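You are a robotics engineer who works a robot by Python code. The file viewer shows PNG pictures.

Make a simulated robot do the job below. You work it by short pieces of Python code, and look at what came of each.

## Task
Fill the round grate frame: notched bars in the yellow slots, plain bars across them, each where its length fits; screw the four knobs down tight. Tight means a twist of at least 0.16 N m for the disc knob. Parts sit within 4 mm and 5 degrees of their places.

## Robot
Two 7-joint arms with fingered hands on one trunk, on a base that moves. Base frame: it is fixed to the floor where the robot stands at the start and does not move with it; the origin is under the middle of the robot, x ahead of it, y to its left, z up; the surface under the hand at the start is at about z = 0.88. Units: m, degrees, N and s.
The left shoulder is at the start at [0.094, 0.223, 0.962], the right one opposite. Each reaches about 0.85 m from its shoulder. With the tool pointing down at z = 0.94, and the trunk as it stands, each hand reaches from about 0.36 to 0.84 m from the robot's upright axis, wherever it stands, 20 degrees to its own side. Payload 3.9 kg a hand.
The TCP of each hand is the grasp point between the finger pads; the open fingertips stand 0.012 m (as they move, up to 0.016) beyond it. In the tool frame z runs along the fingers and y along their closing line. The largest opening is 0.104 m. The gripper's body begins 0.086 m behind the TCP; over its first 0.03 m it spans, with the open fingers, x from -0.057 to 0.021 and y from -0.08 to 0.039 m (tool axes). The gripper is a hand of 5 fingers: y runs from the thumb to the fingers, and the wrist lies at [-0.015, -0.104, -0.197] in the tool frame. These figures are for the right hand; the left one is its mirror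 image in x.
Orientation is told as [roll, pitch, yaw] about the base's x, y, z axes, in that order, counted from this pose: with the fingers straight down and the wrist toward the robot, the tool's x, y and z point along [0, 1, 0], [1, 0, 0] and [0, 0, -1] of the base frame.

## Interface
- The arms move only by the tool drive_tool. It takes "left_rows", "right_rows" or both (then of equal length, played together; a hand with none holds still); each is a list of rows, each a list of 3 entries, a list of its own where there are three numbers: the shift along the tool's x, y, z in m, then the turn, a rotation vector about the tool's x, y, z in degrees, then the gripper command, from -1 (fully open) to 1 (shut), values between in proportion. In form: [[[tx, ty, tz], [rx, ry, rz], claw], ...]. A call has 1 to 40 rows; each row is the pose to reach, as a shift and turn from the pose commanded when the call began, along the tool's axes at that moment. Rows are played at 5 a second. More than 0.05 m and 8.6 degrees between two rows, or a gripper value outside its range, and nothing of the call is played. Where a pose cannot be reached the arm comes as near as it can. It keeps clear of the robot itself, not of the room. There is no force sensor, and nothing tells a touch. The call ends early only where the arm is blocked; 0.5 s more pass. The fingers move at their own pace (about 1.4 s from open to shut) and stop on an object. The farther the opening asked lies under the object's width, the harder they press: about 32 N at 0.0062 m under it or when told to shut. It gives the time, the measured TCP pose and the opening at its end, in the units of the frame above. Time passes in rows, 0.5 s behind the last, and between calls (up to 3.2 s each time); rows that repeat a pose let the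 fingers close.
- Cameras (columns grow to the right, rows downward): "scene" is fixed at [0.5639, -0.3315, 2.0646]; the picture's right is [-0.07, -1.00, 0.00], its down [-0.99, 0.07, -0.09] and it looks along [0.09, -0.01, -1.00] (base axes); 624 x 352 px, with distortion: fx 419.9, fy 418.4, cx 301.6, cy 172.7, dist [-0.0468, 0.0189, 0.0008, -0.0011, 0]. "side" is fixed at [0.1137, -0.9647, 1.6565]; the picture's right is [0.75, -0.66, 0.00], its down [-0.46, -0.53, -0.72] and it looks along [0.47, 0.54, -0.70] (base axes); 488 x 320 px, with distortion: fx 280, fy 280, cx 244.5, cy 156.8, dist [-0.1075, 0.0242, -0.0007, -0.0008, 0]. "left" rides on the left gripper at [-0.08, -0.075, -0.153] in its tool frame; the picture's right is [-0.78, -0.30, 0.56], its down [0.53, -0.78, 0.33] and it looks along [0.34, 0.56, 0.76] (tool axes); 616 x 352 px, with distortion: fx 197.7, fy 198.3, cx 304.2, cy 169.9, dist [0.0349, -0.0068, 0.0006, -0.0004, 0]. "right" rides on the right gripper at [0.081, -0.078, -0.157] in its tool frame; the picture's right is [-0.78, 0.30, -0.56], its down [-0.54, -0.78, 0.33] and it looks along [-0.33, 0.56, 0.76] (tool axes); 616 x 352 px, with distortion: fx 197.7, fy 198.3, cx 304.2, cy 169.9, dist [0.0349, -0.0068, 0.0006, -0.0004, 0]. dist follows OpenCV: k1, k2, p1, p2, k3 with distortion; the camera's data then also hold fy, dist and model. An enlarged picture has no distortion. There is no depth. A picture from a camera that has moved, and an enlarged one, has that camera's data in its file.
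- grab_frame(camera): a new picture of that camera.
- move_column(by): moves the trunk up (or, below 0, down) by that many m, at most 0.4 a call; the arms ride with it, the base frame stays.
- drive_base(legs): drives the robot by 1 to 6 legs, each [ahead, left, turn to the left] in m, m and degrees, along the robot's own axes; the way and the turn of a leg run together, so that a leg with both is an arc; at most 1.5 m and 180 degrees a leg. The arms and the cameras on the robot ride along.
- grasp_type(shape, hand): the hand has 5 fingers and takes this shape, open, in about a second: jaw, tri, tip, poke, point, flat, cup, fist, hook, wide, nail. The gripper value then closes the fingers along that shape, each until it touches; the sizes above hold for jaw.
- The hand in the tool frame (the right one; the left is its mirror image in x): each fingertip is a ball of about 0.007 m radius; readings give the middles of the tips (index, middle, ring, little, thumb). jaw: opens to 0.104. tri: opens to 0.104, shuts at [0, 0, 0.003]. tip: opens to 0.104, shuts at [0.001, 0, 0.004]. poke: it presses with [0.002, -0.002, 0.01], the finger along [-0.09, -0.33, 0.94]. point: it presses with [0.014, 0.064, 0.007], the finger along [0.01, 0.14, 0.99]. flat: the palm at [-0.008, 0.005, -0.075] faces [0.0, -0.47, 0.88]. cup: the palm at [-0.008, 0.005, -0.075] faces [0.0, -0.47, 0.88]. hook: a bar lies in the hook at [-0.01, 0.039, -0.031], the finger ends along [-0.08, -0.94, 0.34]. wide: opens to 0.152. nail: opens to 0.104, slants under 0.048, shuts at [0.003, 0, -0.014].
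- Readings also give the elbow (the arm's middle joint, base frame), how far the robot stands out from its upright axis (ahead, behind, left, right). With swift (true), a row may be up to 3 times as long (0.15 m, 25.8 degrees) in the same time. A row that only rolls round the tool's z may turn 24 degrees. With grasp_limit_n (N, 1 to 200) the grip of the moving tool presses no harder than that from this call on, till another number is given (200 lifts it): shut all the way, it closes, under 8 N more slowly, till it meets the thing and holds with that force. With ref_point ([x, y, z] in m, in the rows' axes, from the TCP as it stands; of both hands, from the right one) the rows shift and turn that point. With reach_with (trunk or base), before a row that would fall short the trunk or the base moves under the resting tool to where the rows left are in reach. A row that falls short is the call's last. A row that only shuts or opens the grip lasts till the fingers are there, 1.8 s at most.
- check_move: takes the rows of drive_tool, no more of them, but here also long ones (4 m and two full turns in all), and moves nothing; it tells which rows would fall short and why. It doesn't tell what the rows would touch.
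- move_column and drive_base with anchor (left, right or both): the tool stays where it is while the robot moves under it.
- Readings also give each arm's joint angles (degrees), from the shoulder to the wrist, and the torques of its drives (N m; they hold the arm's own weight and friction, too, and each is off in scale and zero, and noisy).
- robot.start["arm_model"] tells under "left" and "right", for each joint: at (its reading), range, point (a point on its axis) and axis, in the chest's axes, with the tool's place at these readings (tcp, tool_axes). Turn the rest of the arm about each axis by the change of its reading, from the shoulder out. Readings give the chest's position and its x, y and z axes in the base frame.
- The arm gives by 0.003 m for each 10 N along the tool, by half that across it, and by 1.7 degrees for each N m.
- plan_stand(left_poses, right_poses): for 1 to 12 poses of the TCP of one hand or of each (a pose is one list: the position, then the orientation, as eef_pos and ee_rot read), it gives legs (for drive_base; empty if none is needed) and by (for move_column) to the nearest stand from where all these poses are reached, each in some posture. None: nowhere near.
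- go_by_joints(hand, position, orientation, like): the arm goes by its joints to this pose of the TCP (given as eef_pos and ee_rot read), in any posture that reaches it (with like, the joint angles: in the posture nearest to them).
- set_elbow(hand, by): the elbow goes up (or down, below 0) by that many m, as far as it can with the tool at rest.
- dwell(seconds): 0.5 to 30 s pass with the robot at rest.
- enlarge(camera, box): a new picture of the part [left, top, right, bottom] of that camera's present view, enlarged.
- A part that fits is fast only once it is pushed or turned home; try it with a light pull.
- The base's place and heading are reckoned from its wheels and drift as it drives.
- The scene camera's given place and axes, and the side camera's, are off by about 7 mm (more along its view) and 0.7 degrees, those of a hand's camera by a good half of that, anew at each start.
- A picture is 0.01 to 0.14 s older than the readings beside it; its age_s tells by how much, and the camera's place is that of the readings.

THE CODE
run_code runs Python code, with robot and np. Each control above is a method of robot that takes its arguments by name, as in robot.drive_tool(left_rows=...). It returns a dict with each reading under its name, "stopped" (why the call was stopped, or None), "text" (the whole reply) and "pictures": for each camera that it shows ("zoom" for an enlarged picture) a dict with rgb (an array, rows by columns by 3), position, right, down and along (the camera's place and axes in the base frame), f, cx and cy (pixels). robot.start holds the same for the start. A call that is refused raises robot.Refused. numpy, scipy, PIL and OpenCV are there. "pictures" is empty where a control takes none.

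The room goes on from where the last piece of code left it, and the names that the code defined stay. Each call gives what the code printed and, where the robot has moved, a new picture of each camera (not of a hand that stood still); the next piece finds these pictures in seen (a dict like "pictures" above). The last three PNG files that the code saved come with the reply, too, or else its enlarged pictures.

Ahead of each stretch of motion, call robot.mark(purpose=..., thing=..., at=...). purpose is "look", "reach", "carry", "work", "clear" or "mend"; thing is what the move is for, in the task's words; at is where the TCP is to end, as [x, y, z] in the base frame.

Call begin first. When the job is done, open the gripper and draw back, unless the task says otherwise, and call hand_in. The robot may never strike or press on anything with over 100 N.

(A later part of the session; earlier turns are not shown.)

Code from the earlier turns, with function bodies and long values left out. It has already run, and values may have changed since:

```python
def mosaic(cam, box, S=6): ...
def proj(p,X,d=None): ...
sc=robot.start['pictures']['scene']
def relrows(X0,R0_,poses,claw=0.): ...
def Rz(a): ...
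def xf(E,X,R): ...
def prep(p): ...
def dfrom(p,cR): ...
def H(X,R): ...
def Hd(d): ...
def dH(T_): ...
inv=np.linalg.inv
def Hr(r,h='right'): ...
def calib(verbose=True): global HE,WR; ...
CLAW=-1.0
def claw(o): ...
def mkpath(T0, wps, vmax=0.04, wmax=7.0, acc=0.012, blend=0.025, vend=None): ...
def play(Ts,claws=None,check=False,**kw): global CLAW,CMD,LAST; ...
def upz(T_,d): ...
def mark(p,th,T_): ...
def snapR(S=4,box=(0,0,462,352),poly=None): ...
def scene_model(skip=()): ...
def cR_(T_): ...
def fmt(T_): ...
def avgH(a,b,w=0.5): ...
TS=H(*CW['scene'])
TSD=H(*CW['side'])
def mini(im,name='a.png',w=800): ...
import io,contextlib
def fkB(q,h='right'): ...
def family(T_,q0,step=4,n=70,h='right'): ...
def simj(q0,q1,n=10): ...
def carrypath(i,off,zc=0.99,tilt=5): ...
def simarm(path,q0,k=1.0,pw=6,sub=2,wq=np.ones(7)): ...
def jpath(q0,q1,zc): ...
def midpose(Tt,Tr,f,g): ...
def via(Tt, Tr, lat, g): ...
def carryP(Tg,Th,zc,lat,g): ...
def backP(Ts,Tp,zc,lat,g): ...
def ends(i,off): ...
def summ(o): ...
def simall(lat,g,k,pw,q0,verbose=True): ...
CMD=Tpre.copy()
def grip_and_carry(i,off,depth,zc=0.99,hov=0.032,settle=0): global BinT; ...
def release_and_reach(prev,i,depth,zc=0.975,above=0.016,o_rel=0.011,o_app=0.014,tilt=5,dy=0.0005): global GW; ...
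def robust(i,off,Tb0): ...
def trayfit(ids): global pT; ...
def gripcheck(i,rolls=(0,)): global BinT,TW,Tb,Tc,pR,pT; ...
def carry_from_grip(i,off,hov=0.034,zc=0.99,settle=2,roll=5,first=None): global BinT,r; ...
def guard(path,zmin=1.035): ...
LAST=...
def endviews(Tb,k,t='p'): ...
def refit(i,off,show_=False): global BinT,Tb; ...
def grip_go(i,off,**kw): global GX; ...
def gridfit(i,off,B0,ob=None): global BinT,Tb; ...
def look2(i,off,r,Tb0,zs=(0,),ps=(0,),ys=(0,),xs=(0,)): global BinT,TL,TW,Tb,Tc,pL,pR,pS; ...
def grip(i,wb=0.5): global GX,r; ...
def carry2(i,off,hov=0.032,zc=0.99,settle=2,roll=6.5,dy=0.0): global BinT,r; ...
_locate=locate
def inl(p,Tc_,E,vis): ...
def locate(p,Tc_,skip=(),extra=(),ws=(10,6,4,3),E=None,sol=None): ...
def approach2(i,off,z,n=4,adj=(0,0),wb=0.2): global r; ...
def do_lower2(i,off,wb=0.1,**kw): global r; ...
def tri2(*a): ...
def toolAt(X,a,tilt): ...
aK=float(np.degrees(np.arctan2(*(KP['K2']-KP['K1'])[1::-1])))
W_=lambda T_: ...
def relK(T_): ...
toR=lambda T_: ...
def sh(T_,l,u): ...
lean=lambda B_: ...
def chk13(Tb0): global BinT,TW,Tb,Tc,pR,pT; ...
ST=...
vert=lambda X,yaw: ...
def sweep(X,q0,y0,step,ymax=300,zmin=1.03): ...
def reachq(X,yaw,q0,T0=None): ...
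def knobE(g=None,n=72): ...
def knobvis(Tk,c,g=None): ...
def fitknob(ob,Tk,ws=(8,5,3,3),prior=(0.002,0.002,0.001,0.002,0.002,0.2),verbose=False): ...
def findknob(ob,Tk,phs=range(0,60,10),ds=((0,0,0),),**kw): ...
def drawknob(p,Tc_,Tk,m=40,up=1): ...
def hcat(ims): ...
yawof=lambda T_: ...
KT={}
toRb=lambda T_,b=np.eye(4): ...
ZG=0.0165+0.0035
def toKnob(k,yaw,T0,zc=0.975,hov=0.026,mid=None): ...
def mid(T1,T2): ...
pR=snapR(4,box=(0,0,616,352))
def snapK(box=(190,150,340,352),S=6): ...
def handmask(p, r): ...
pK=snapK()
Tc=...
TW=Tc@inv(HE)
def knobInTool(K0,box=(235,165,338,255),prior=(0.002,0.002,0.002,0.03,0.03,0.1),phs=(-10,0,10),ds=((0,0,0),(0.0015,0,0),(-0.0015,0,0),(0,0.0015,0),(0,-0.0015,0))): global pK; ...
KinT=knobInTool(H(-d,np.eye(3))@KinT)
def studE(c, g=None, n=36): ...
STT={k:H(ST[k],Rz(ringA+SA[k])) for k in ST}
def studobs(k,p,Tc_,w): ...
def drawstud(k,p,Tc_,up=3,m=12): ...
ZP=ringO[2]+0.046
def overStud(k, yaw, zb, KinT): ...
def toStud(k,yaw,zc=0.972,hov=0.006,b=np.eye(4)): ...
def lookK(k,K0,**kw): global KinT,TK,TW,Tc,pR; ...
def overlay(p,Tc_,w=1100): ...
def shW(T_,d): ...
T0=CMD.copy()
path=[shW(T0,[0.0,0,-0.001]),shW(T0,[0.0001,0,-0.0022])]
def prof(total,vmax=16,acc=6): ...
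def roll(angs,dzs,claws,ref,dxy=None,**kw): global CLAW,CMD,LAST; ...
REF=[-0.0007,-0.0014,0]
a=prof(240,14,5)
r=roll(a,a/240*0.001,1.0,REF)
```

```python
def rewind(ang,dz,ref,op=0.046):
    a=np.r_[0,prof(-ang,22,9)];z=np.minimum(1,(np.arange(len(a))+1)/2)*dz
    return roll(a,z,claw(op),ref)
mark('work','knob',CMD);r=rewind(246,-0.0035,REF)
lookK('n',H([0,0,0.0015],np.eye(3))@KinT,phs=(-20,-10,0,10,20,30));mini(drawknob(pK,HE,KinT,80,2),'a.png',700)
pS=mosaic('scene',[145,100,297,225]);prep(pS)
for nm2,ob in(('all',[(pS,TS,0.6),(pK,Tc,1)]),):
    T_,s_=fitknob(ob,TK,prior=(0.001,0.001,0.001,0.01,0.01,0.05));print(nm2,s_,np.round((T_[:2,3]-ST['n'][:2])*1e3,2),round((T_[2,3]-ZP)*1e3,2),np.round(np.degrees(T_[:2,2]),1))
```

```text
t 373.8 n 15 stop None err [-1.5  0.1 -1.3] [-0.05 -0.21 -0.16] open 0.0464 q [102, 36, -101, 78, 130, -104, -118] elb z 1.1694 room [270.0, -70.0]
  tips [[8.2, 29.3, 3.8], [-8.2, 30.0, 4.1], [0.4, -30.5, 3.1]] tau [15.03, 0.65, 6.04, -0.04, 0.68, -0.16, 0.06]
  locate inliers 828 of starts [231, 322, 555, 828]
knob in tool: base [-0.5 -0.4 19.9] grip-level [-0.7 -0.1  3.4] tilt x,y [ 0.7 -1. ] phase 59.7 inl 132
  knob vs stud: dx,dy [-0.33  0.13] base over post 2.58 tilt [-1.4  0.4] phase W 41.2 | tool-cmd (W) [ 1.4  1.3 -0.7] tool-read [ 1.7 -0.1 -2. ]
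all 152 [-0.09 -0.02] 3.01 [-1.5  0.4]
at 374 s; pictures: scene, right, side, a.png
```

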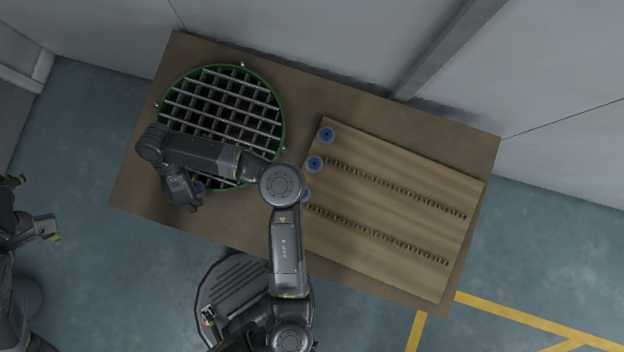

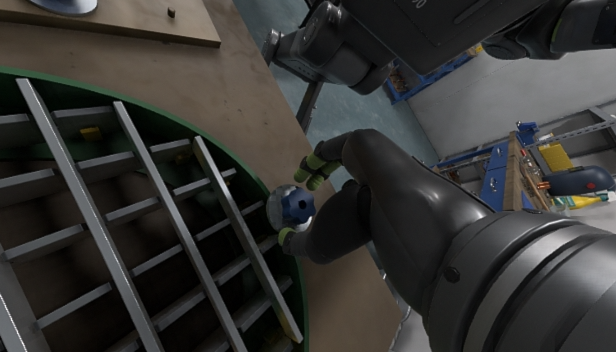

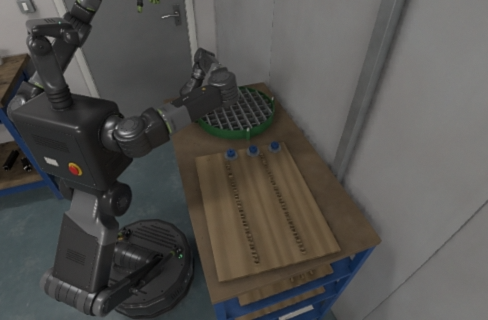

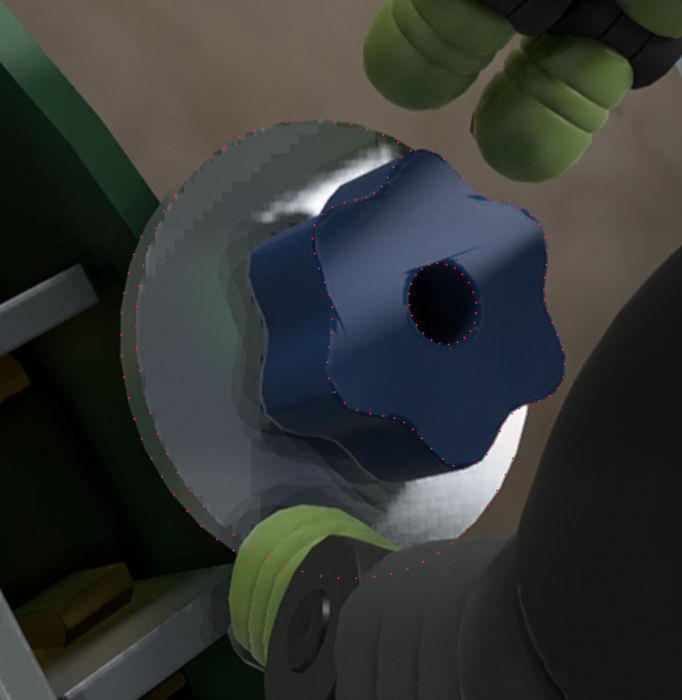

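```python
def zfit(k,ob=None):
    ob=ob or [(pK,Tc,1)];best=None
    for dz in(-0.001,0,0.001):
        T0_=H(np.r_[ST[k][:2],TK[2,3]+dz],Rz(yawof(TK)));T_,s_=fitknob(ob,T0_,ws=(6,4,3,3),prior=(1e-6,1e-6,0.002,1e-6,1e-6,0.05))
        if best is None or s_>best[1]: best=(T_,s_)
    print('  on-axis height %.2f phase %.1f inl %d'%((best[0][2,3]-ZP)*1e3,yawof(best[0])%60,best[1]));return best[0]
zfit('n')
def stroke(ang,ref,feed=1.25,vmax=20,acc=8,d0=(0,0,0),**kw):
    a=np.r_[0,prof(ang,vmax,acc)];return roll(a,d0[2]+a/360*feed*1e-3,1.0,ref,dxy=np.tile(d0[:2],(len(a),1)),**kw)
REF=[-0.0007,-0.0010,0]
mark('work','knob',CMD);r=stroke(240,REF)
lookK('n',KinT,phs=(-20,-10,0,10,20,30));zfit('n');mini(drawknob(pK,HE,KinT,80,2),'a.png',600)
```

```text
on-axis height 3.72 phase 40.8 inl 80
t 378.0 n 15 stop None err [ 0.2  0.3 -0.1] [-0.26  0.36 -0.16] open 0.0226 q [120, 29, -118, 109, 90, -102, 153] elb z 1.2471 room [30.0, -310.0]
  tips [[10.1, 15.8, 4.2], [-9.3, 16.8, 3.9], [-0.6, -21.8, 3.3]] tau [11.96, -1.11, 5.68, -1.27, -0.12, -0.33, 0.09]
  locate inliers 2127 of starts [714, 1426, 2115, 2127]
knob in tool: base [-1.4 -0.7 19.8] grip-level [-1.5 -0.5  3.3] tilt x,y [ 0.3 -0.9] phase 52.9 inl 98
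  knob vs stud: dx,dy [0.09 0.11] base over post 2.27 tilt [-0.1 -1. ] phase W 48.1 | tool-cmd (W) [ 1.6  1.7 -0.2] tool-read [ 1.2  1.8 -0.3]
  on-axis height 2.56 phase 49.3 inl 82
at 378 s; pictures: scene, right, side, a.png
```

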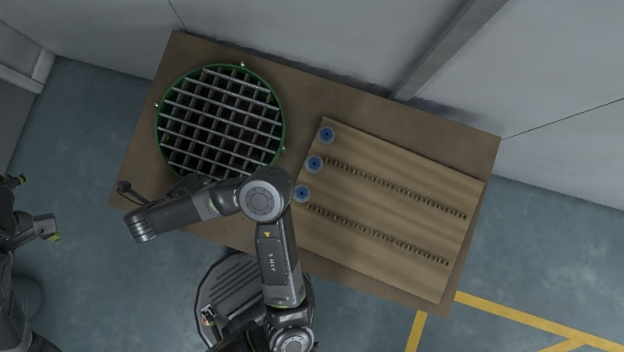

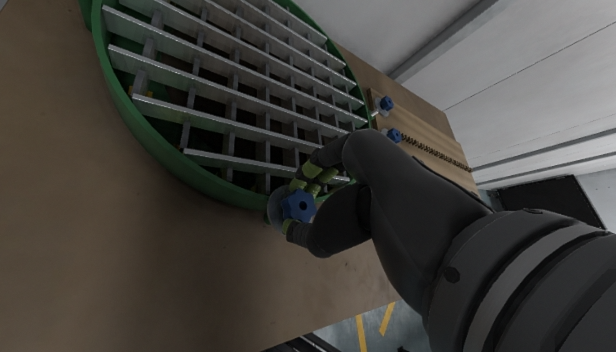

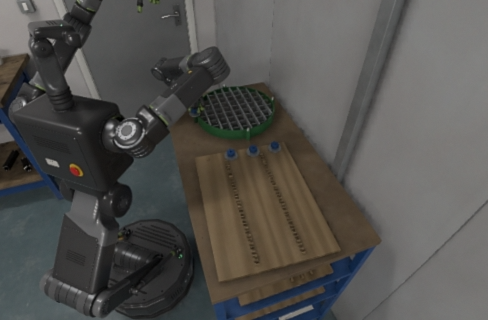

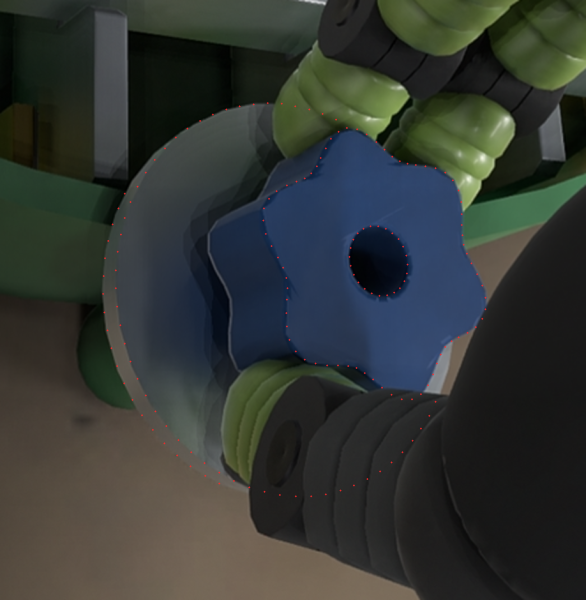

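```python
mark('work','knob',CMD);r=rewind(247,0.0,REF);r=stroke(247,REF)
lookK('n',KinT,phs=(-20,-10,0,10,20,30));mini(drawknob(pK,HE,KinT,80,2),'a.png',600)
```

```text
t 382.5 n 15 stop None err [ 0.4 -0.4 -1.8] [-0.25 -0.02 -0.06] open 0.0465 q [103, 34, -102, 77, 129, -106, -123] elb z 1.1706 room [290.0, -60.0]
  tips [[8.8, 30.1, 3.2], [-7.3, 29.5, 4.3], [-0.4, -30.6, 3.3]] tau [15.27, -0.52, 5.75, -0.32, 0.72, -0.24, 0.16]
t 387.3 n 16 stop None err [ 0.6 -0.3 -0.8] [-0.16  0.06  0.14] open 0.0226 q [119, 29, -117, 109, 89, -103, 153] elb z 1.246 room [30.0, -310.0]
  tips [[9.5, 17.1, 3.8], [-9.1, 18.0, 2.5], [1.6, -21.0, 2.5]] tau [11.55, 0.03, 4.5, 0.26, 0.82, -1.28, -0.05]
  locate inliers 2066 of starts [1372, 1719, 2060, 2066]
knob in tool: base [-0.8 -0.5 20.2] grip-level [-0.9 -0.2  3.7] tilt x,y [ 0.6 -1. ] phase 57.2 inl 105
  knob vs stud: dx,dy [0.06 0.18] base over post 1.52 tilt [-0. -1.] phase W 43.7 | tool-cmd (W) [0.9 1.6 0.3] tool-read [ 0.7  0.9 -0.5]
at 387 s; pictures: scene, side, a.png
```

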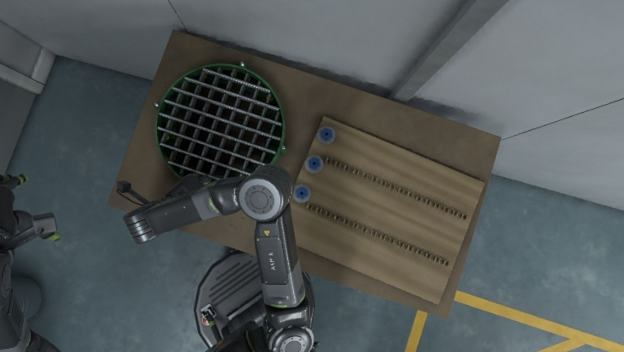

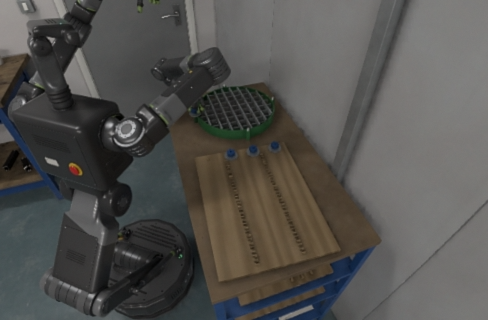

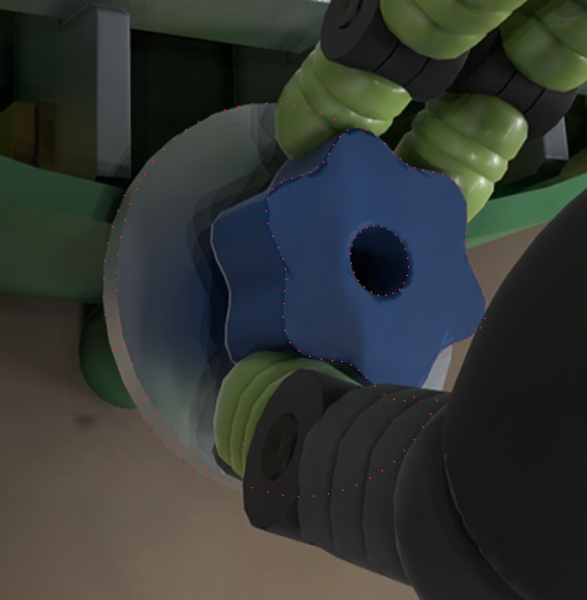

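```python
mark('work','knob',CMD);r=rewind(243,0.0004,REF);r=stroke(243,REF,feed=1.1)
lookK('n',KinT,phs=(-20,-10,0,10,20,30));mini(drawknob(pK,HE,KinT,80,2),'a.png',600)
```

```text
t 391.8 n 14 stop None err [ 0.2  0.6 -1.8] [-0.05 -0.01 -0.06] open 0.0466 q [103, 35, -102, 78, 130, -105, -120] elb z 1.1694 room [270.0, -60.0]
  tips [[7.9, 30.5, 3.6], [-9.2, 30.3, 4.2], [0.5, -31.5, 3.3]] tau [13.83, -0.75, 5.53, -0.33, 0.7, -0.09, 0.14]
t 396.3 n 16 stop None err [ 0.2  0.1 -0.5] [-0.36  0.16  0.24] open 0.0236 q [118, 29, -117, 109, 88, -104, 153] elb z 1.242 room [30.0, -310.0]
  tips [[7.9, 16.8, 3.9], [-8.8, 18.2, 3.8], [-0.8, -20.7, 2.6]] tau [11.22, -0.77, 4.42, -0.06, 0.79, -0.51, -0.06]
  locate inliers 2025 of starts [773, 1269, 1410, 2025]
knob in tool: base [-1.2 -0.5 19.3] grip-level [-1.3 -0.2  2.8] tilt x,y [ 0.4 -1.1] phase 56.1 inl 99
  knob vs stud: dx,dy [0.08 0.13] base over post 0.68 tilt [ 0.  -0.8] phase W 44.8 | tool-cmd (W) [ 1.2  1.8 -0.4] tool-read [ 1.   1.8 -0.9]
at 396 s; pictures: scene, side, a.png
```

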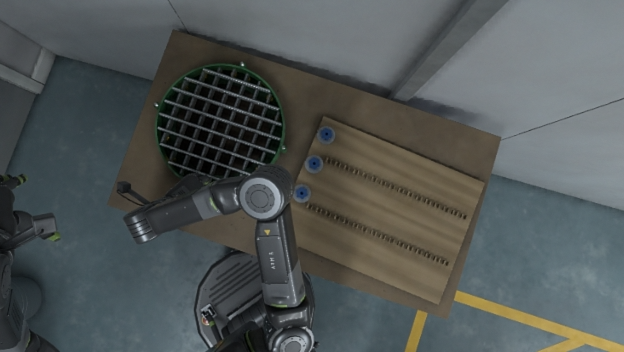

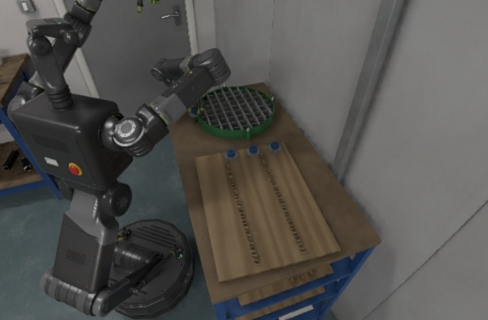

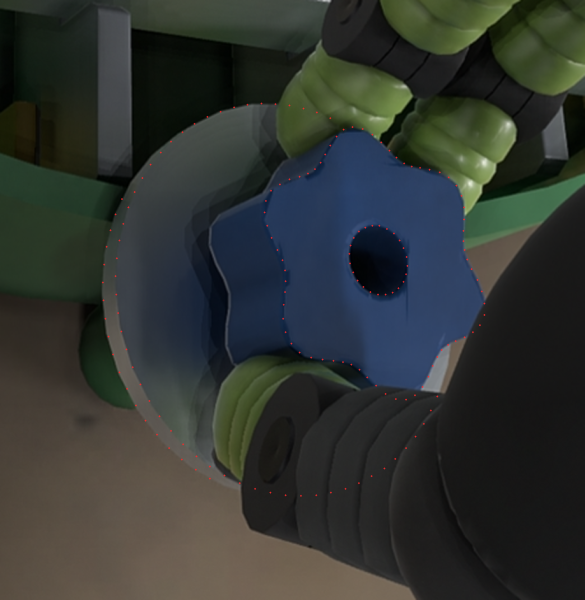

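```python
mark('work','knob',CMD);r=rewind(244,-0.0002,REF);r=stroke(150,REF,feed=1.2,vmax=16,acc=7,grasp_limit_n=25)
lookK('n',KinT,phs=(-20,-10,0,10,20,30));mini(drawknob(pK,HE,KinT,80,2),'a.png',600)
```

```text
t 400.9 n 14 stop None err [ 0.1  0.2 -0.5] [ 0.05 -0.42 -0.16] open 0.045 q [103, 36, -102, 78, 130, -105, -121] elb z 1.1681 room [270.0, -60.0]
  tips [[8.5, 29.9, 3.8], [-8.9, 30.2, 4.1], [-0.1, -30.5, 3.5]] tau [15.04, -0.8, 5.86, 0.72, 0.66, -0.25, 0.15]
t 404.6 n 13 stop None err [ 2.1 -1.2 -0. ] [-0.16 -0.06 -0.66] open 0.0199 q [123, 59, -120, 128, 65, -56, 62] elb z 1.2063 room [120.0, -210.0]
  tips [[9.9, 15.6, 3.7], [-6.9, 19.3, 5.2], [-6.7, -20.8, 2.4]] tau [9.61, -2.43, 5.46, -2.37, -0.78, -0.37, 0.23]
  locate inliers 395 of starts [217, 376, 390, 395]
knob in tool: base [-3.2  0.7 19. ] grip-level [-3.2  0.8  2.5] tilt x,y [ 0.  -0.4] phase 34.0 inl 100
  knob vs stud: dx,dy [-0.04 -0.24] base over post -0.1 tilt [-0.2  0.3] phase W 41.7 | tool-cmd (W) [-2.   1.2 -1.2] tool-read [ 0.4  0.5 -1.2]
at 405 s; pictures: scene, right, side, a.png
```

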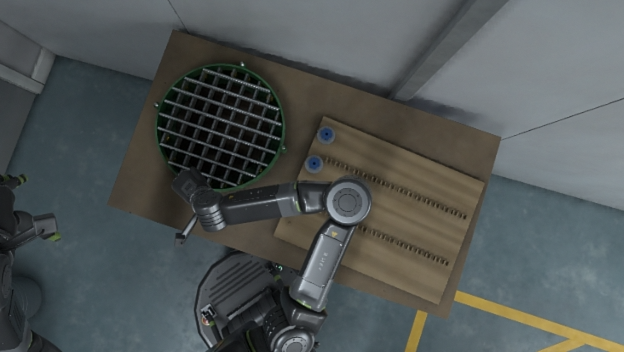

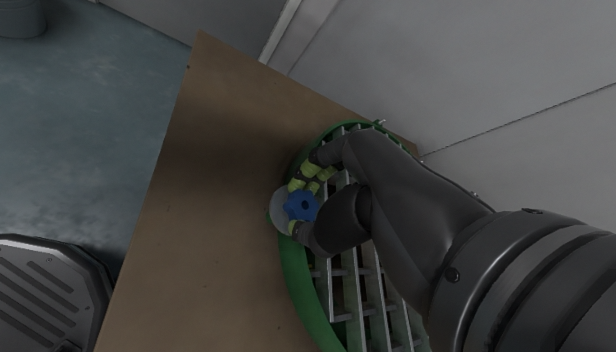

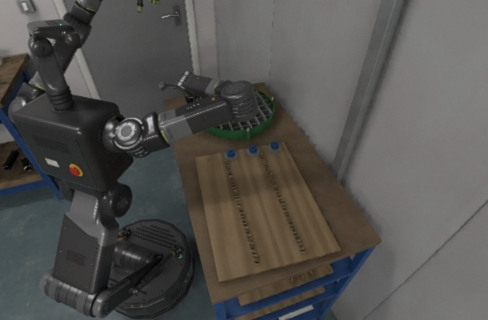

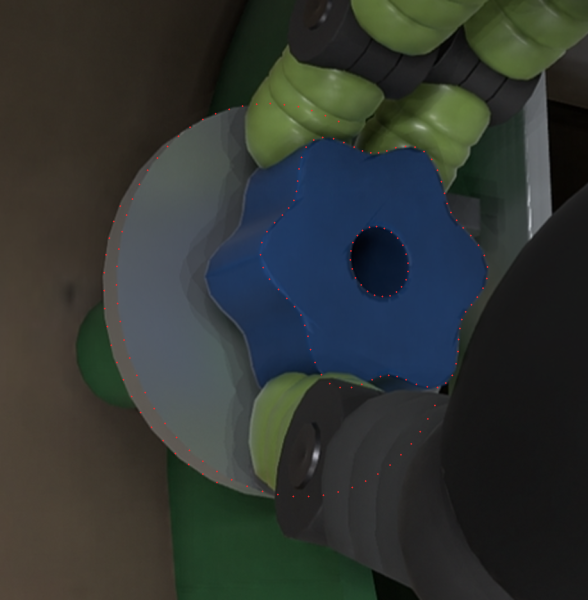

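```python
print('vision bias',fmt(inv(WR@CMD)@TW))
mark('work','knob',CMD);r=roll(np.array([5,10,12.]),[0,0,0],1.0,REF)
lookK('n',KinT,phs=(-20,-10,0,10));print('vision bias',fmt(inv(WR@CMD)@TW));mini(drawknob(pK,HE,KinT,80,2),'a.png',600)
```

```text
vision bias [ 2.2 -0.6  1.2][-0.36 -0.35 -0.74]
t 405.6 n 3 stop None err [ 2.1 -1.3 -0.1] [-0.55  0.24 -0.86] open 0.0197 q [121, 56, -119, 129, 60, -63, 79] elb z 1.2127 room [110.0, -220.0]
  tips [[9.9, 15.6, 3.7], [-7.8, 19.3, 3.8], [-4.8, -19.5, 2.5]] tau [9.7, -1.05, 5.92, -2.23, -0.93, -0.69, 0.43]
  locate inliers 671 of starts [322, 633, 669, 671]
knob in tool: base [-3.1  0.7 19. ] grip-level [-3.1  0.9  2.5] tilt x,y [-0.  -0.8] phase 28.7 inl 101
  knob vs stud: dx,dy [-0.08 -0.11] base over post 0.08 tilt [0.1 0.1] phase W 35.2 | tool-cmd (W) [-1.8  1.8 -1. ] tool-read [ 0.4  0.7 -1.1]
vision bias [ 2.4 -0.5  1. ][-0.61 -0.01 -0.94]
at 406 s; pictures: scene, right, side, a.png
```

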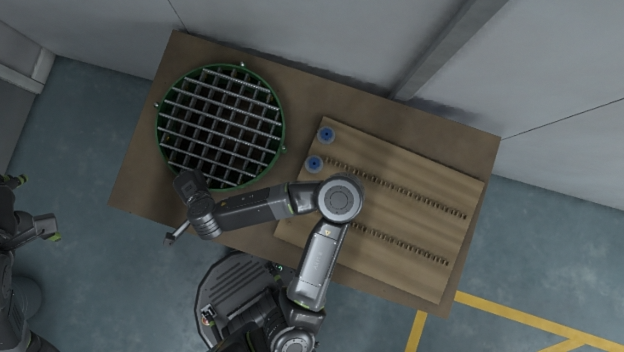

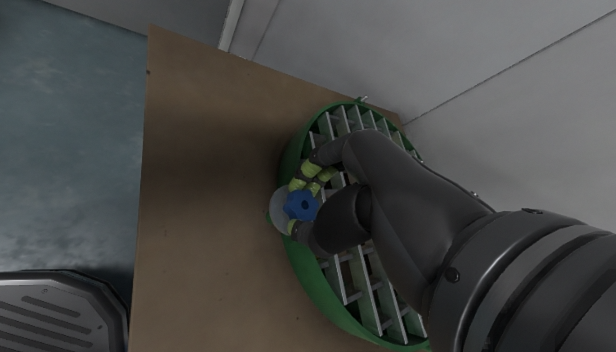

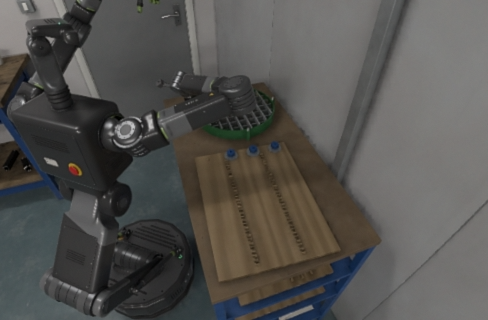

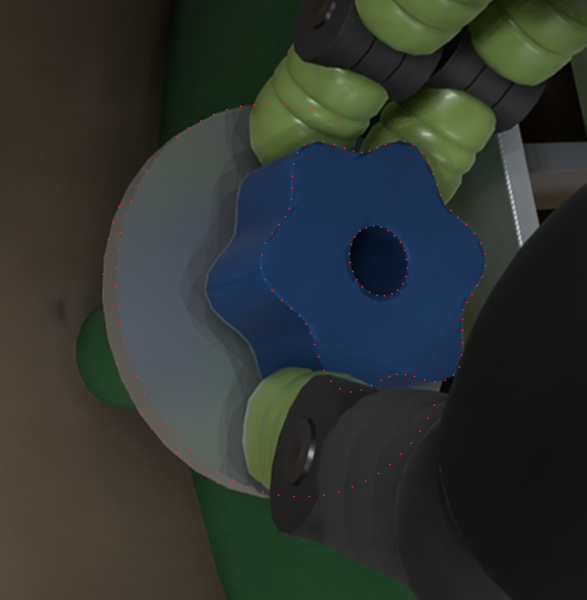

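```python
def toGrasp(k,yaw,T0,zc=0.978,mids=(),b=np.eye(4)):
    Tg=toRb(vert(KT[k][:3,3]+[0,0,ZG],yaw),b)@H([0.0007,0.0008,0],np.eye(3));T1=T0.copy();T1[2,3]=zc;T2=Tg.copy();T2[2,3]=zc-0.008
    ms=[m(T1,T2) for m in mids]
    return mkpath(T0,[T1]+ms+[T2,Tg],blend=[(0.013,0.04)]+[(0.1,0.1)]*len(ms)+[(0.05,0.035)],vmax=0.042,acc=0.010,wmax=8.0)
def mid(T1,T2):
    Tm=avgH(T1,T2,0.5);Tm[:3,3]+=0.03*(Rz(aK)@[1,0,0]);return Tm
for yaw in(92.7,152.7):
    path=toGrasp('K2',yaw,CMD,mids=[mid]);print([tuple(np.round((WR@T_)[:3,3],3).tolist()) for T_ in path[:4]+path[-6:]]);guard(path,1.04)
    o=simarm(path,LAST['right_joint angles'],1,6)
    for y2 in(170,185,200):
        Ts_=toRb(vert(np.r_[ST['r'][:2],0.942],y2));p2=mkpath(path[-1],[upz(path[-1],0.05),upz(Ts_,0.02),Ts_],wmax=8);o2=simarm(p2,o[-1][0],1,6)
        o3=simarm([Ts_@H([0,0,0],Rz(x)) for x in prof(275,20,8)],o2[-1][0],1,6);print('   ',y2,summ(o2),'|',summ(o3))
```

```text
[(0.638, -0.052, 0.948), (0.638, -0.053, 0.964), (0.639, -0.077, 0.972), (0.642, -0.114, 0.972), (0.629, -0.269, 0.968), (0.617, -0.303, 0.966), (0.608, -0.331, 0.953), (0.606, -0.338, 0.928), (0.606, -0.338, 0.912), (0.606, -0.338, 0.906)]
  sim n13 minelb 1.049 err 0.0000 marg 14 j6 58 [133, 114, -120, 115, 110, -82, -58]
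  sim n13 minelb 1.073 err 0.0000 marg 14 j6 59 [122, 112, -113, 115, 113, -77, -60]
    170 n14 minelb 1.061 err 0.0000 marg 4 j6 81 [113, 62, -119, 65, 128, -110, -136] | n16 minelb 1.113 err 0.0108 marg 0 j6 59 [113, 61, -114, 92, 87, -115, 161]
    185 n16 minelb 1.061 err 0.0016 marg 0 j6 81 [113, 59, -119, 66, 123, -114, -148] | n16 minelb 1.114 err 0.0058 marg 0 j6 59 [112, 65, -111, 99, 79, -115, 150]
    200 n18 minelb 1.061 err 0.0095 marg 0 j6 81 [115, 57, -123, 70, 118, -115, -160] | n16 minelb 1.111 err 0.0000 marg 1 j6 59 [115, 68, -114, 106, 72, -112, 138]
[(0.638, -0.052, 0.947), (0.638, -0.052, 0.964), (0.639, -0.065, 0.973), (0.64, -0.083, 0.973), (0.617, -0.305, 0.967), (0.611, -0.322, 0.966), (0.607, -0.336, 0.952), (0.606, -0.339, 0.928), (0.606, -0.339, 0.912), (0.606, -0.339, 0.906)]
  sim n21 minelb 1.127 err 0.0000 marg 10 j6 54 [124, 91, -123, 102, 123, -100, -110]
  sim n21 minelb 1.129 err 0.0000 marg 10 j6 55 [109, 91, -109, 102, 123, -99, -110]
    170 n8 minelb 1.129 err 0.0000 marg 2 j6 101 [110, 62, -114, 65, 126, -112, -135] | n16 minelb 1.117 err 0.0155 marg 0 j6 59 [112, 62, -112, 92, 87, -115, 161]
    185 n9 minelb 1.128 err 0.0060 marg 0 j6 101 [111, 60, -116, 66, 121, -115, -147] | n16 minelb 1.117 err 0.0087 marg 0 j6 58 [111, 65, -109, 99, 78, -115, 149]
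    200 n11 minelb 1.128 err 0.0132 marg 0 j6 101 [114, 57, -121, 70, 117, -115, -160] | n16 minelb 1.113 err 0.0000 marg 0 j6 59 [114, 68, -113, 106, 72, -113, 138]
at 406 s; pictures: scene, side
```

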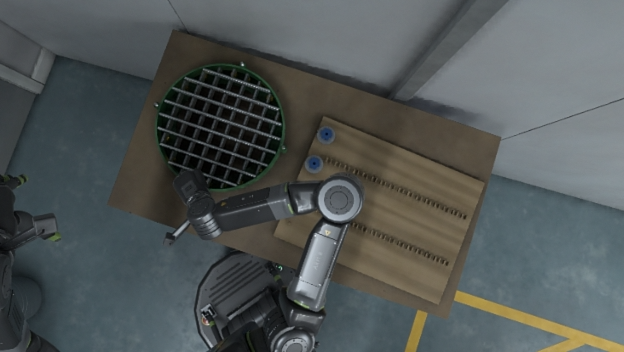

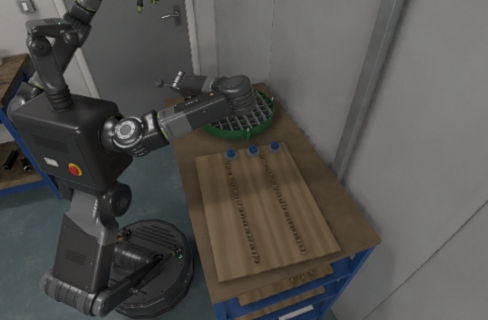

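```python
DONE={'n':TK.copy()}
def letgo(k):
    global r
    mark('clear','knob',upz(CMD,0.02));r=play([CMD],[claw(0.046)])
def fetch(k,yaw,mids=(),b=np.eye(4),zmin=1.04):
    global r,KinT
    path=toGrasp(k,yaw,CMD,mids=mids,b=b);guard(path,zmin)
    mark('reach','knob',path[-1]);r=play(path+[path[-1]],[claw(0.046)]*len(path)+[1.0],grasp_limit_n=15);print(np.array(r['right_fingertips'])[[0,1,4]].tolist())
    KinT=knobInTool(H([-0.0007,-0.0015,0.019],np.diag([1.,-1,-1])),phs=(-10,0,10));mini(drawknob(pK,HE,KinT,80,2),'a.png',600)
letgo('n');print(r['right_joint torques'])
fetch('K2',152.7,[mid])
pS=mosaic('scene',[145,100,297,225]);prep(pS);pD=mosaic('side',[185,78,290,148],6);prep(pD)
T_,s_=fitknob([(pS,TS,0.6),(pD,TSD,0.6)],DONE['n'],prior=(0.001,0.001,0.001,0.01,0.01,0.05));print(s_,np.round((T_[:2,3]-ST['n'][:2])*1e3,2),round((T_[2,3]-ZP)*1e3,2),np.round(np.degrees(T_[:2,2]),1),yawof(T_)%60)
mini(hcat([drawknob(pS,TS,T_,30,3),drawknob(pD,TSD,T_,30,4)]),'b.png',1000)
```

```text
t 407.4 n 1 stop None err [0.5 0.3 0.6] [-0.25  0.13  0.04] open 0.0452 q [121, 55, -119, 129, 60, -64, 79] elb z 1.2151
[9.67, -3.11, 6.01, -0.47, -0.57, 0.26, 0.13]
  sim n21 minelb 1.127 err 0.0000 marg 10 j6 54 [124, 92, -123, 103, 123, -100, -109]
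  sim n21 minelb 1.130 err 0.0000 marg 10 j6 55 [109, 91, -109, 103, 123, -99, -109]
t 413.6 n 22 stop None err [ 0.7 -0.3 -0.3] [-0.25  0.02 -0.06] open 0.0256 q [114, 92, -113, 103, 124, -100, -108] elb z 1.1239
[[0.0088, 0.0201, 0.0037], [-0.0085, 0.0192, 0.0041], [0.0001, -0.0208, 0.003]]
knob in tool: base [ 0.6  1.4 19.3] grip-level [0.5 1.9 2.9] tilt x,y [ 0.5 -1.6] phase 2.8 inl 119
311 [ 0.13 -0.19] 0.72 [-0.3  0.1] 35.60741137127992
at 414 s; pictures: scene, right, side, a.png, b.png
```

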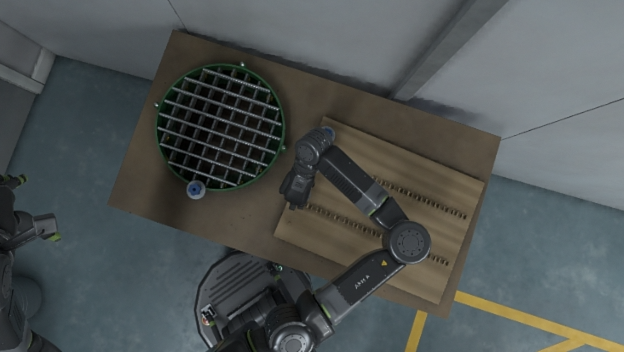

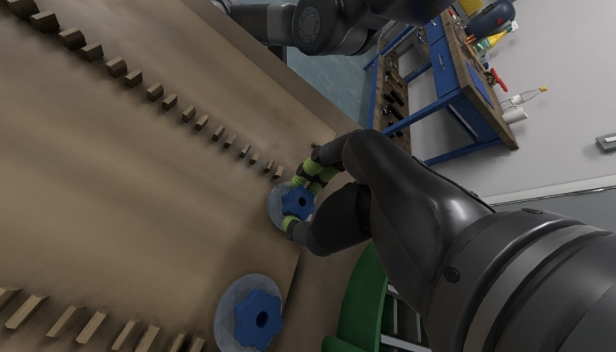

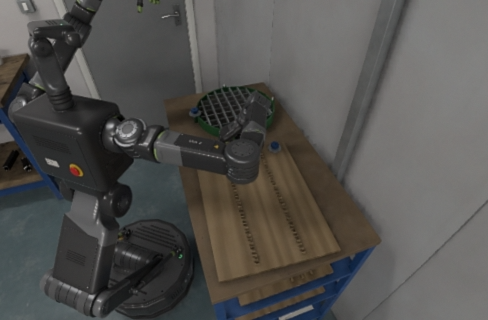

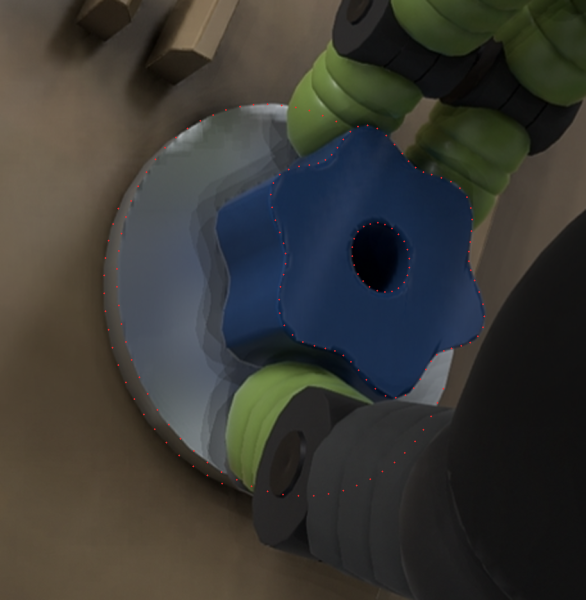

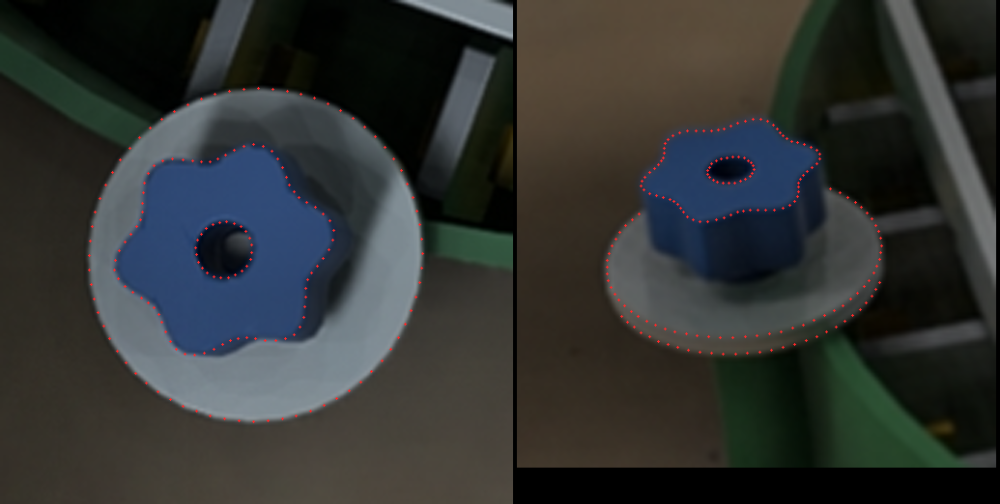

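```python
def rowsExplicit(path):
    rows=relrows(CMD[:3,3],CMD[:3,:3],[(T_[:3,3],T_[:3,:3]) for T_ in path]);prev=np.zeros(3)
    for w in rows:
        v=np.array(w[1]);n=np.linalg.norm(v)
        if n>1e-6:
            c=[v+k*360*v/n for k in(-1,0,1)];v=min(c,key=lambda z:np.linalg.norm(z-prev))
        w[1]=v.tolist();prev=v
    return rows
for y2 in(170,180,190,200,210):
    Ts_=toRb(vert(np.r_[ST['r'][:2],0.942],y2));p2=mkpath(CMD,[upz(CMD,0.05),upz(Ts_,0.02),Ts_],wmax=8)
    for L in(277,):
        tx=robot.check_move(right_rows=rowsExplicit(p2+[Ts_@H([0,0,0],Rz(x)) for x in prof(L,20,8)]))['text'];print(y2,L,len(p2),tx[:200].split('\n')[0])
```

```text
170 277 8 every row is in reach
180 277 8 every row is in reach
190 277 9 every row is in reach
200 277 11 every row is in reach
210 277 12 every row is in reach
at 414 s; pictures: scene, side
```

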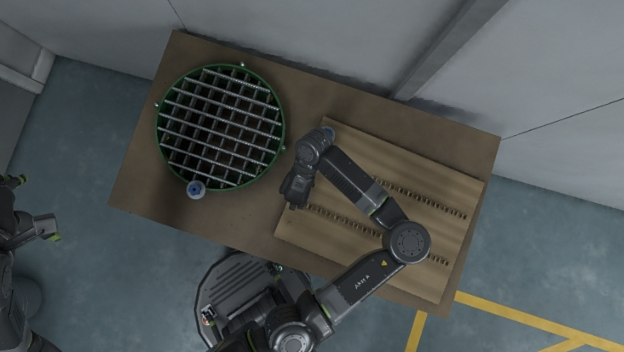

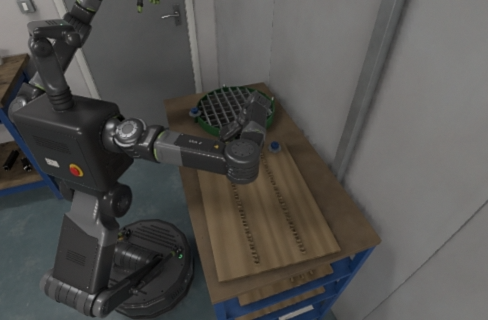

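```python
ONTRAY=['K3','K4']
def locate2(p,Tc_,Tk,ws=(10,6,4,3),ds=0.002):
    E,sol=scene_model();c=Tc_[:3,3];Es=[E];sol=list(sol)
    for k in ST:
        if k in DONE: continue
        e,v=studE((inv(STT[k])@Tc_[:,3])[:3]);Es.append(xf(e[v],STT[k][:3,3],STT[k][:3,:3]))
    for T_ in [KT[k] for k in ONTRAY]+list(DONE.values()):
        e,_=knobE();Es.append(xf(e[knobvis(T_,c)],T_[:3,3],T_[:3,:3]))
    E=np.vstack(Es)
    for T_ in ([] if Tk is None else [Tk]):
        d=c-E[:,:3];keep=np.ones(len(E),bool)
        for z,R_ in((0,0.028),(0.004,0.028),(0.012,0.02),(0.024,0.02)):
            t=(T_[2,3]+z-E[:,2])/d[:,2];keep&=~((t>0)&(np.linalg.norm(E[:,:2]+t[:,None]*d[:,:2]-T_[:2,3],axis=1)<R_))
        E=E[keep]
    out=[]
    with contextlib.redirect_stdout(io.StringIO()):
        for d in((0,0),(ds,0),(-ds,0),(0,ds),(0,-ds)):
            for w_ in(ws,(5,3,3)):
                T_,E,vis=_locate(p,Tc_@Hd(np.r_[d,0,0,0,0]),ws=w_,E=E,sol=sol);out.append((inl(p,T_,E,vis),T_,vis))
    s_,T_,vis=max(out,key=lambda z:z[0]);print('  locate inliers',s_,'of starts',sorted(o[0] for o in out)[::3]);return T_
BW=np.array([0.0008,0.0012,-0.0007])
def lookK(k,K0,fixed=False,**kw):
    global pR,Tc,TW,KinT,TK,pS,pD
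    T0_=WR@Hr(r);T0_[:3,3]+=BW
    pR=snapR(4,box=(0,0,616,352));Tc=locate2(pR,T0_@HE,T0_@K0);TW=Tc@inv(HE)
    KinT=knobInTool(K0,**kw);TK=TW@KinT
    print('  knob vs stud: dx,dy',np.round((TK[:2,3]-ST[k][:2])*1e3,2),'base over post',round((TK[2,3]-ZP)*1e3,2),'tilt',np.round(np.degrees(TK[:2,2]),1),'phase W',round(yawof(TK)%60,1),'| tool-cmd (W)',np.round((TW[:3,3]-(WR@CMD)[:3,3])*1e3,1),'tool-read',np.round((TW[:3,3]-(WR@Hr(r))[:3,3])*1e3,1),'twist',round(np.degrees(dH(inv(WR@CMD)@TW)[5]),2))
    ims=[drawknob(pK,HE,KinT,60,1)]
    if fixed:
        uv=proj(sc,TK[:3,3],dfrom(sc,cR_(TS)));x0=int(uv[0]-52);y0=int(uv[1]-29)
        pS=mosaic('scene',[x0,y0,x0+104,y0+58]);prep(pS);pD=mosaic('side',[185,78,290,148],6);prep(pD)
        for nm2,ob in(('scene',[(pS,TS,0.6)]),('side',[(pD,TSD,0.6)]),('all',[(pD,TSD,0.6),(pS,TS,0.6),(pK,Tc,1)])):
            T_,s_=fitknob(ob,TK,prior=(0.001,0.001,0.0003 if nm2!='all' else 0.001,0.003,0.003,0.05));print('    ',nm2,s_,np.round((T_[:2,3]-ST[k][:2])*1e3,2),round((T_[2,3]-ZP)*1e3,2),np.round(np.degrees(T_[:2,2]),1))
        ims+=[drawknob(pS,TS,TK,30,2),drawknob(pD,TSD,TK,30,3)]
    mini(hcat(ims),'a.png',1300)
path=toStud('r',185,hov=0.005);print([tuple(np.round((WR@T_)[:3,3],3).tolist()) for T_ in path]);guard(path,1.05)
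mark('carry','knob',path[-1]);r=play(path);print(np.array(r['right_fingertips'])[[0,1,4]].tolist())
lookK('r',KinT,fixed=True);mini(overlay(pR,Tc)[500:,900:2000],'b.png',800)
```

```text
[(0.606, -0.339, 0.912), (0.606, -0.339, 0.926), (0.61, -0.337, 0.947), (0.631, -0.331, 0.964), (0.658, -0.322, 0.968), (0.686, -0.313, 0.968), (0.708, -0.306, 0.967), (0.724, -0.301, 0.966), (0.734, -0.298, 0.962), (0.736, -0.298, 0.958)]
  sim n10 minelb 1.125 err 0.0103 marg 0 j6 101 [114, 59, -116, 67, 122, -115, -146]
  sim n10 minelb 1.125 err 0.0129 marg 0 j6 101 [113, 59, -115, 66, 122, -115, -146]
t 416.0 n 10 stop None err [ 2.   0.9 -0. ] [-0.25 -0.21  0.14] open 0.0251 q [116, 59, -121, 68, 124, -115, -147] elb z 1.1915
[[0.0084, 0.0198, 0.0037], [-0.0091, 0.0189, 0.0034], [0.0001, -0.0208, 0.003]]
  locate inliers 991 of starts [322, 981, 985, 991]
knob in tool: base [ 0.1  1.2 19.2] grip-level [0.3 1.6 2.7] tilt x,y [-0.8 -1.6] phase 2.6 inl 99
  knob vs stud: dx,dy [ 1.36 -0.34] base over post 17.86 tilt [-1.2 -1. ] phase W 32.3 | tool-cmd (W) [ 1.3 -0.9 -0.8] tool-read [ 2.   1.2 -0.8] twist 0.11
     scene 30 [ 1.08 -0.33] 17.88 [-1.1 -0.8]
     side 89 [ 1.1  -0.67] 17.67 [-0.9 -0.9]
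     all 209 [ 1.25 -0.3 ] 17.6 [-1.2 -0.9]
at 416 s; pictures: scene, right, side, a.png, b.png
```

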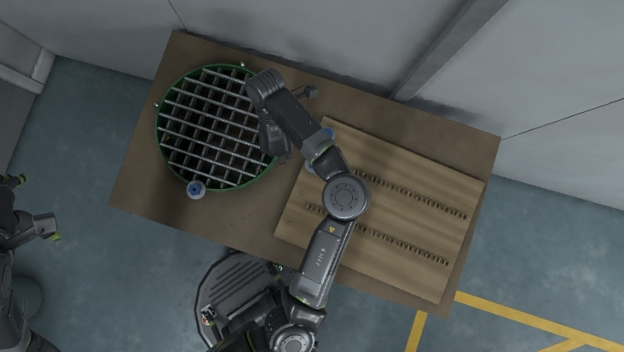

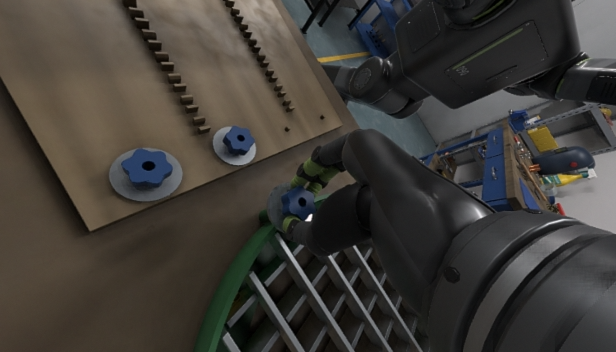

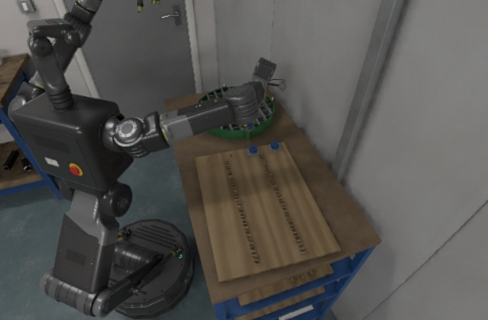

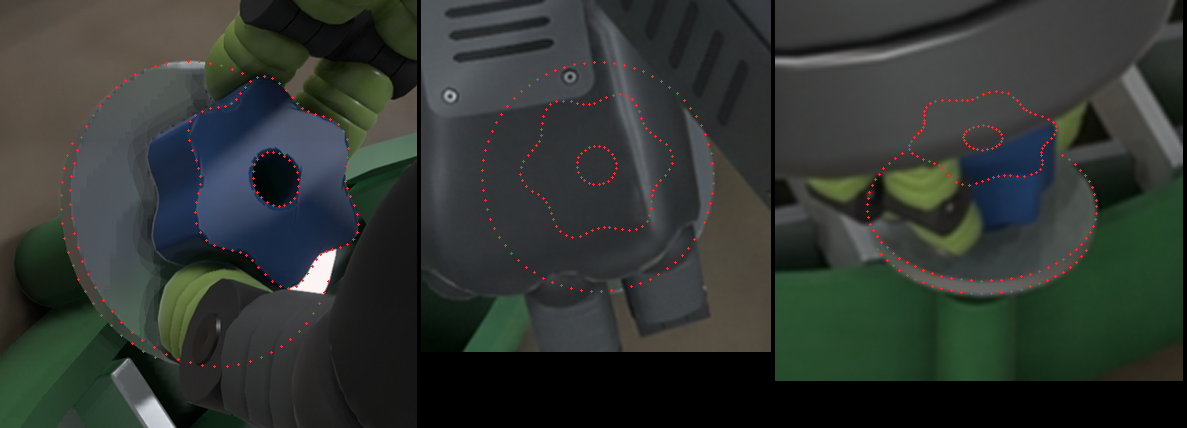

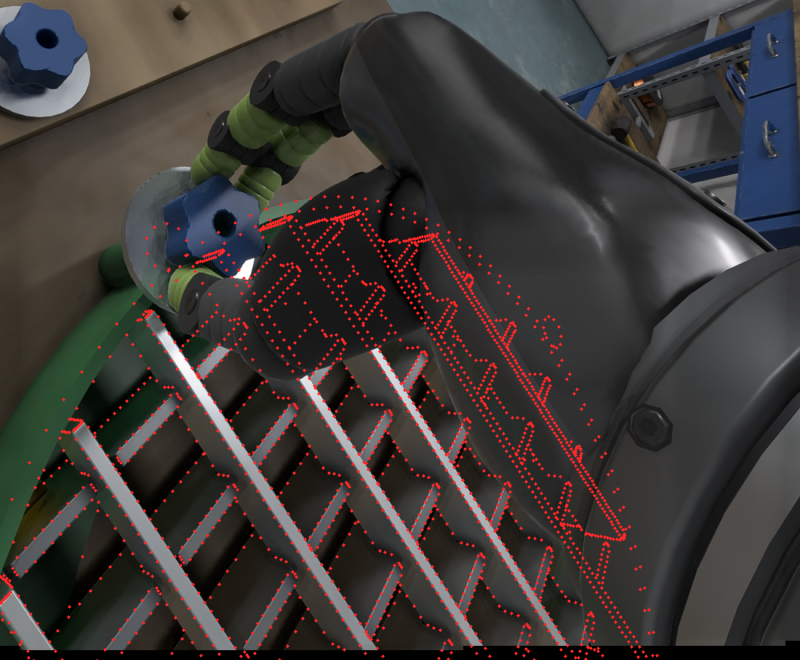

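```python
def down(c,dz,purpose='carry'):
    global r
    T0=CMD.copy();n=max(2,int(np.ceil(dz/0.003))+1);s=(1-np.cos(np.pi*(np.arange(n)+1.3)/(n+0.3)))/2
    path=[shW(T0,[*(np.array(c)*min(1,0.7+0.3*i)),-dz*s[i]]) for i in range(n)]
    mark(purpose,'knob',path[-1]);r=play(path);print('  tau',r['right_joint torques'])
down([-0.0015,0.0001],0.008);lookK('r',KinT,fixed=True)
```

```text
t 417.1 n 4 stop None err [0.1 0.5 0.2] [-0.15 -0.21  0.24] open 0.0251 q [116, 59, -121, 68, 124, -114, -146] elb z 1.1859
  tau [11.12, -4.76, 5.99, -0.84, 0.66, -0.36, 0.01]
  locate inliers 949 of starts [308, 704, 938, 949]
knob in tool: base [ 0.5  1.2 19.2] grip-level [0.4 1.7 2.7] tilt x,y [ 0.5 -1.5] phase 3.0 inl 100
  knob vs stud: dx,dy [0.62 0.6 ] base over post 11.31 tilt [-1.4  0.3] phase W 31.8 | tool-cmd (W) [2.  0.4 0.6] tool-read [2.4 0.5 0.8] twist 0.19
     scene 36 [-0.35  0.53] 11.35 [-1.3  0.6]
     side 111 [0.3  0.28] 11.3 [-1.2  0.4]
     all 230 [0.53 0.62] 11.12 [-1.4  0.4]
at 417 s; pictures: scene, right, side, a.png
```

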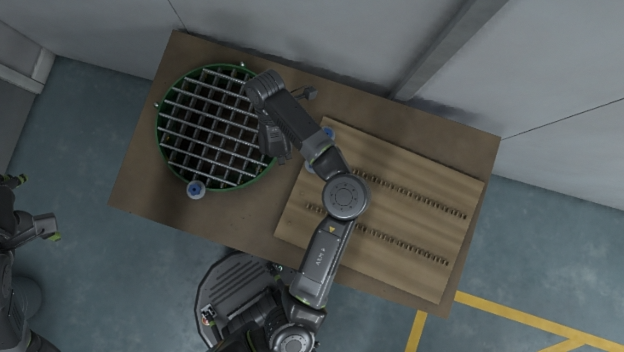

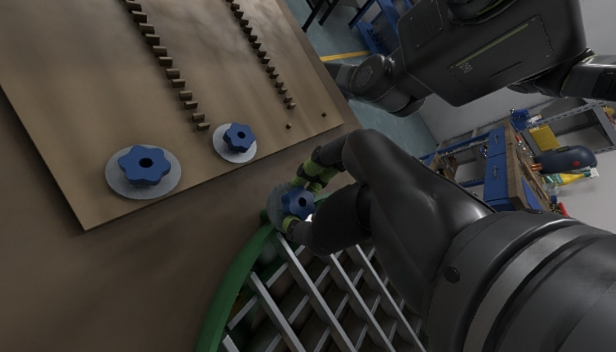

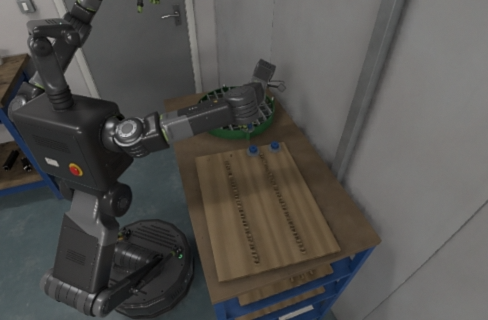

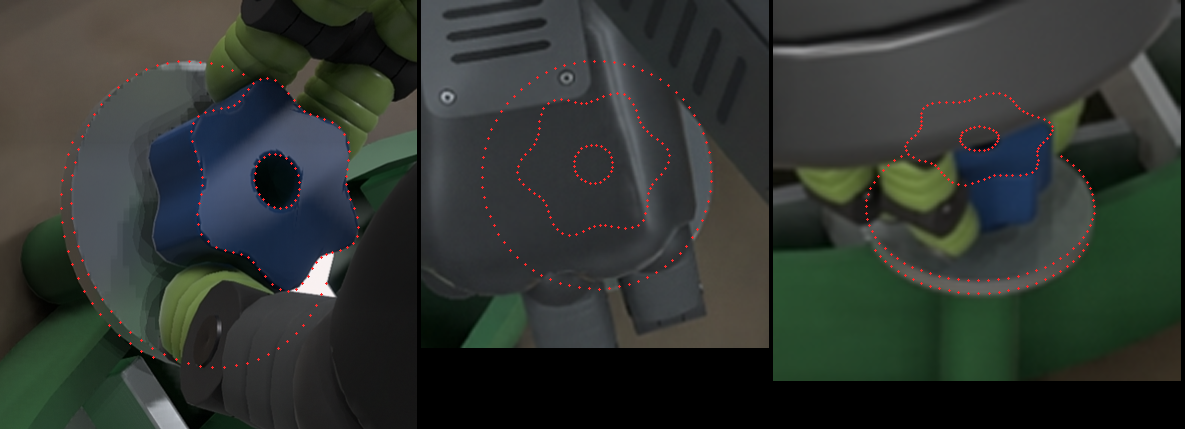

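```python
down([-0.0005,-0.0007],0.0088);lookK('r',KinT,fixed=True)
```

```text
t 418.0 n 4 stop None err [-0.   0.5 -2.2] [ 0.05 -0.11  0.04] open 0.025 q [115, 60, -121, 68, 124, -114, -147] elb z 1.1861
  tau [8.88, -3.55, 4.36, -0.05, 0.73, -0.42, 0.04]
  locate inliers 879 of starts [277, 357, 872, 879]
knob in tool: base [ 0.6  0.9 19. ] grip-level [0.4 1.2 2.5] tilt x,y [ 0.7 -1. ] phase 3.1 inl 101
  knob vs stud: dx,dy [0.29 0.05] base over post 4.15 tilt [-0.9  0.6] phase W 31.8 | tool-cmd (W) [1.8 0.6 2.1] tool-read [ 2.3  0.6 -0.1] twist 0.13
     scene 38 [-0.64 -0.17] 4.13 [-0.8  0.7]
     side 106 [ 0.37 -0.06] 4.21 [-0.6  0.7]
     all 223 [0.31 0.02] 4.22 [-0.8  0.6]
at 418 s; pictures: scene, right, side, a.png
```

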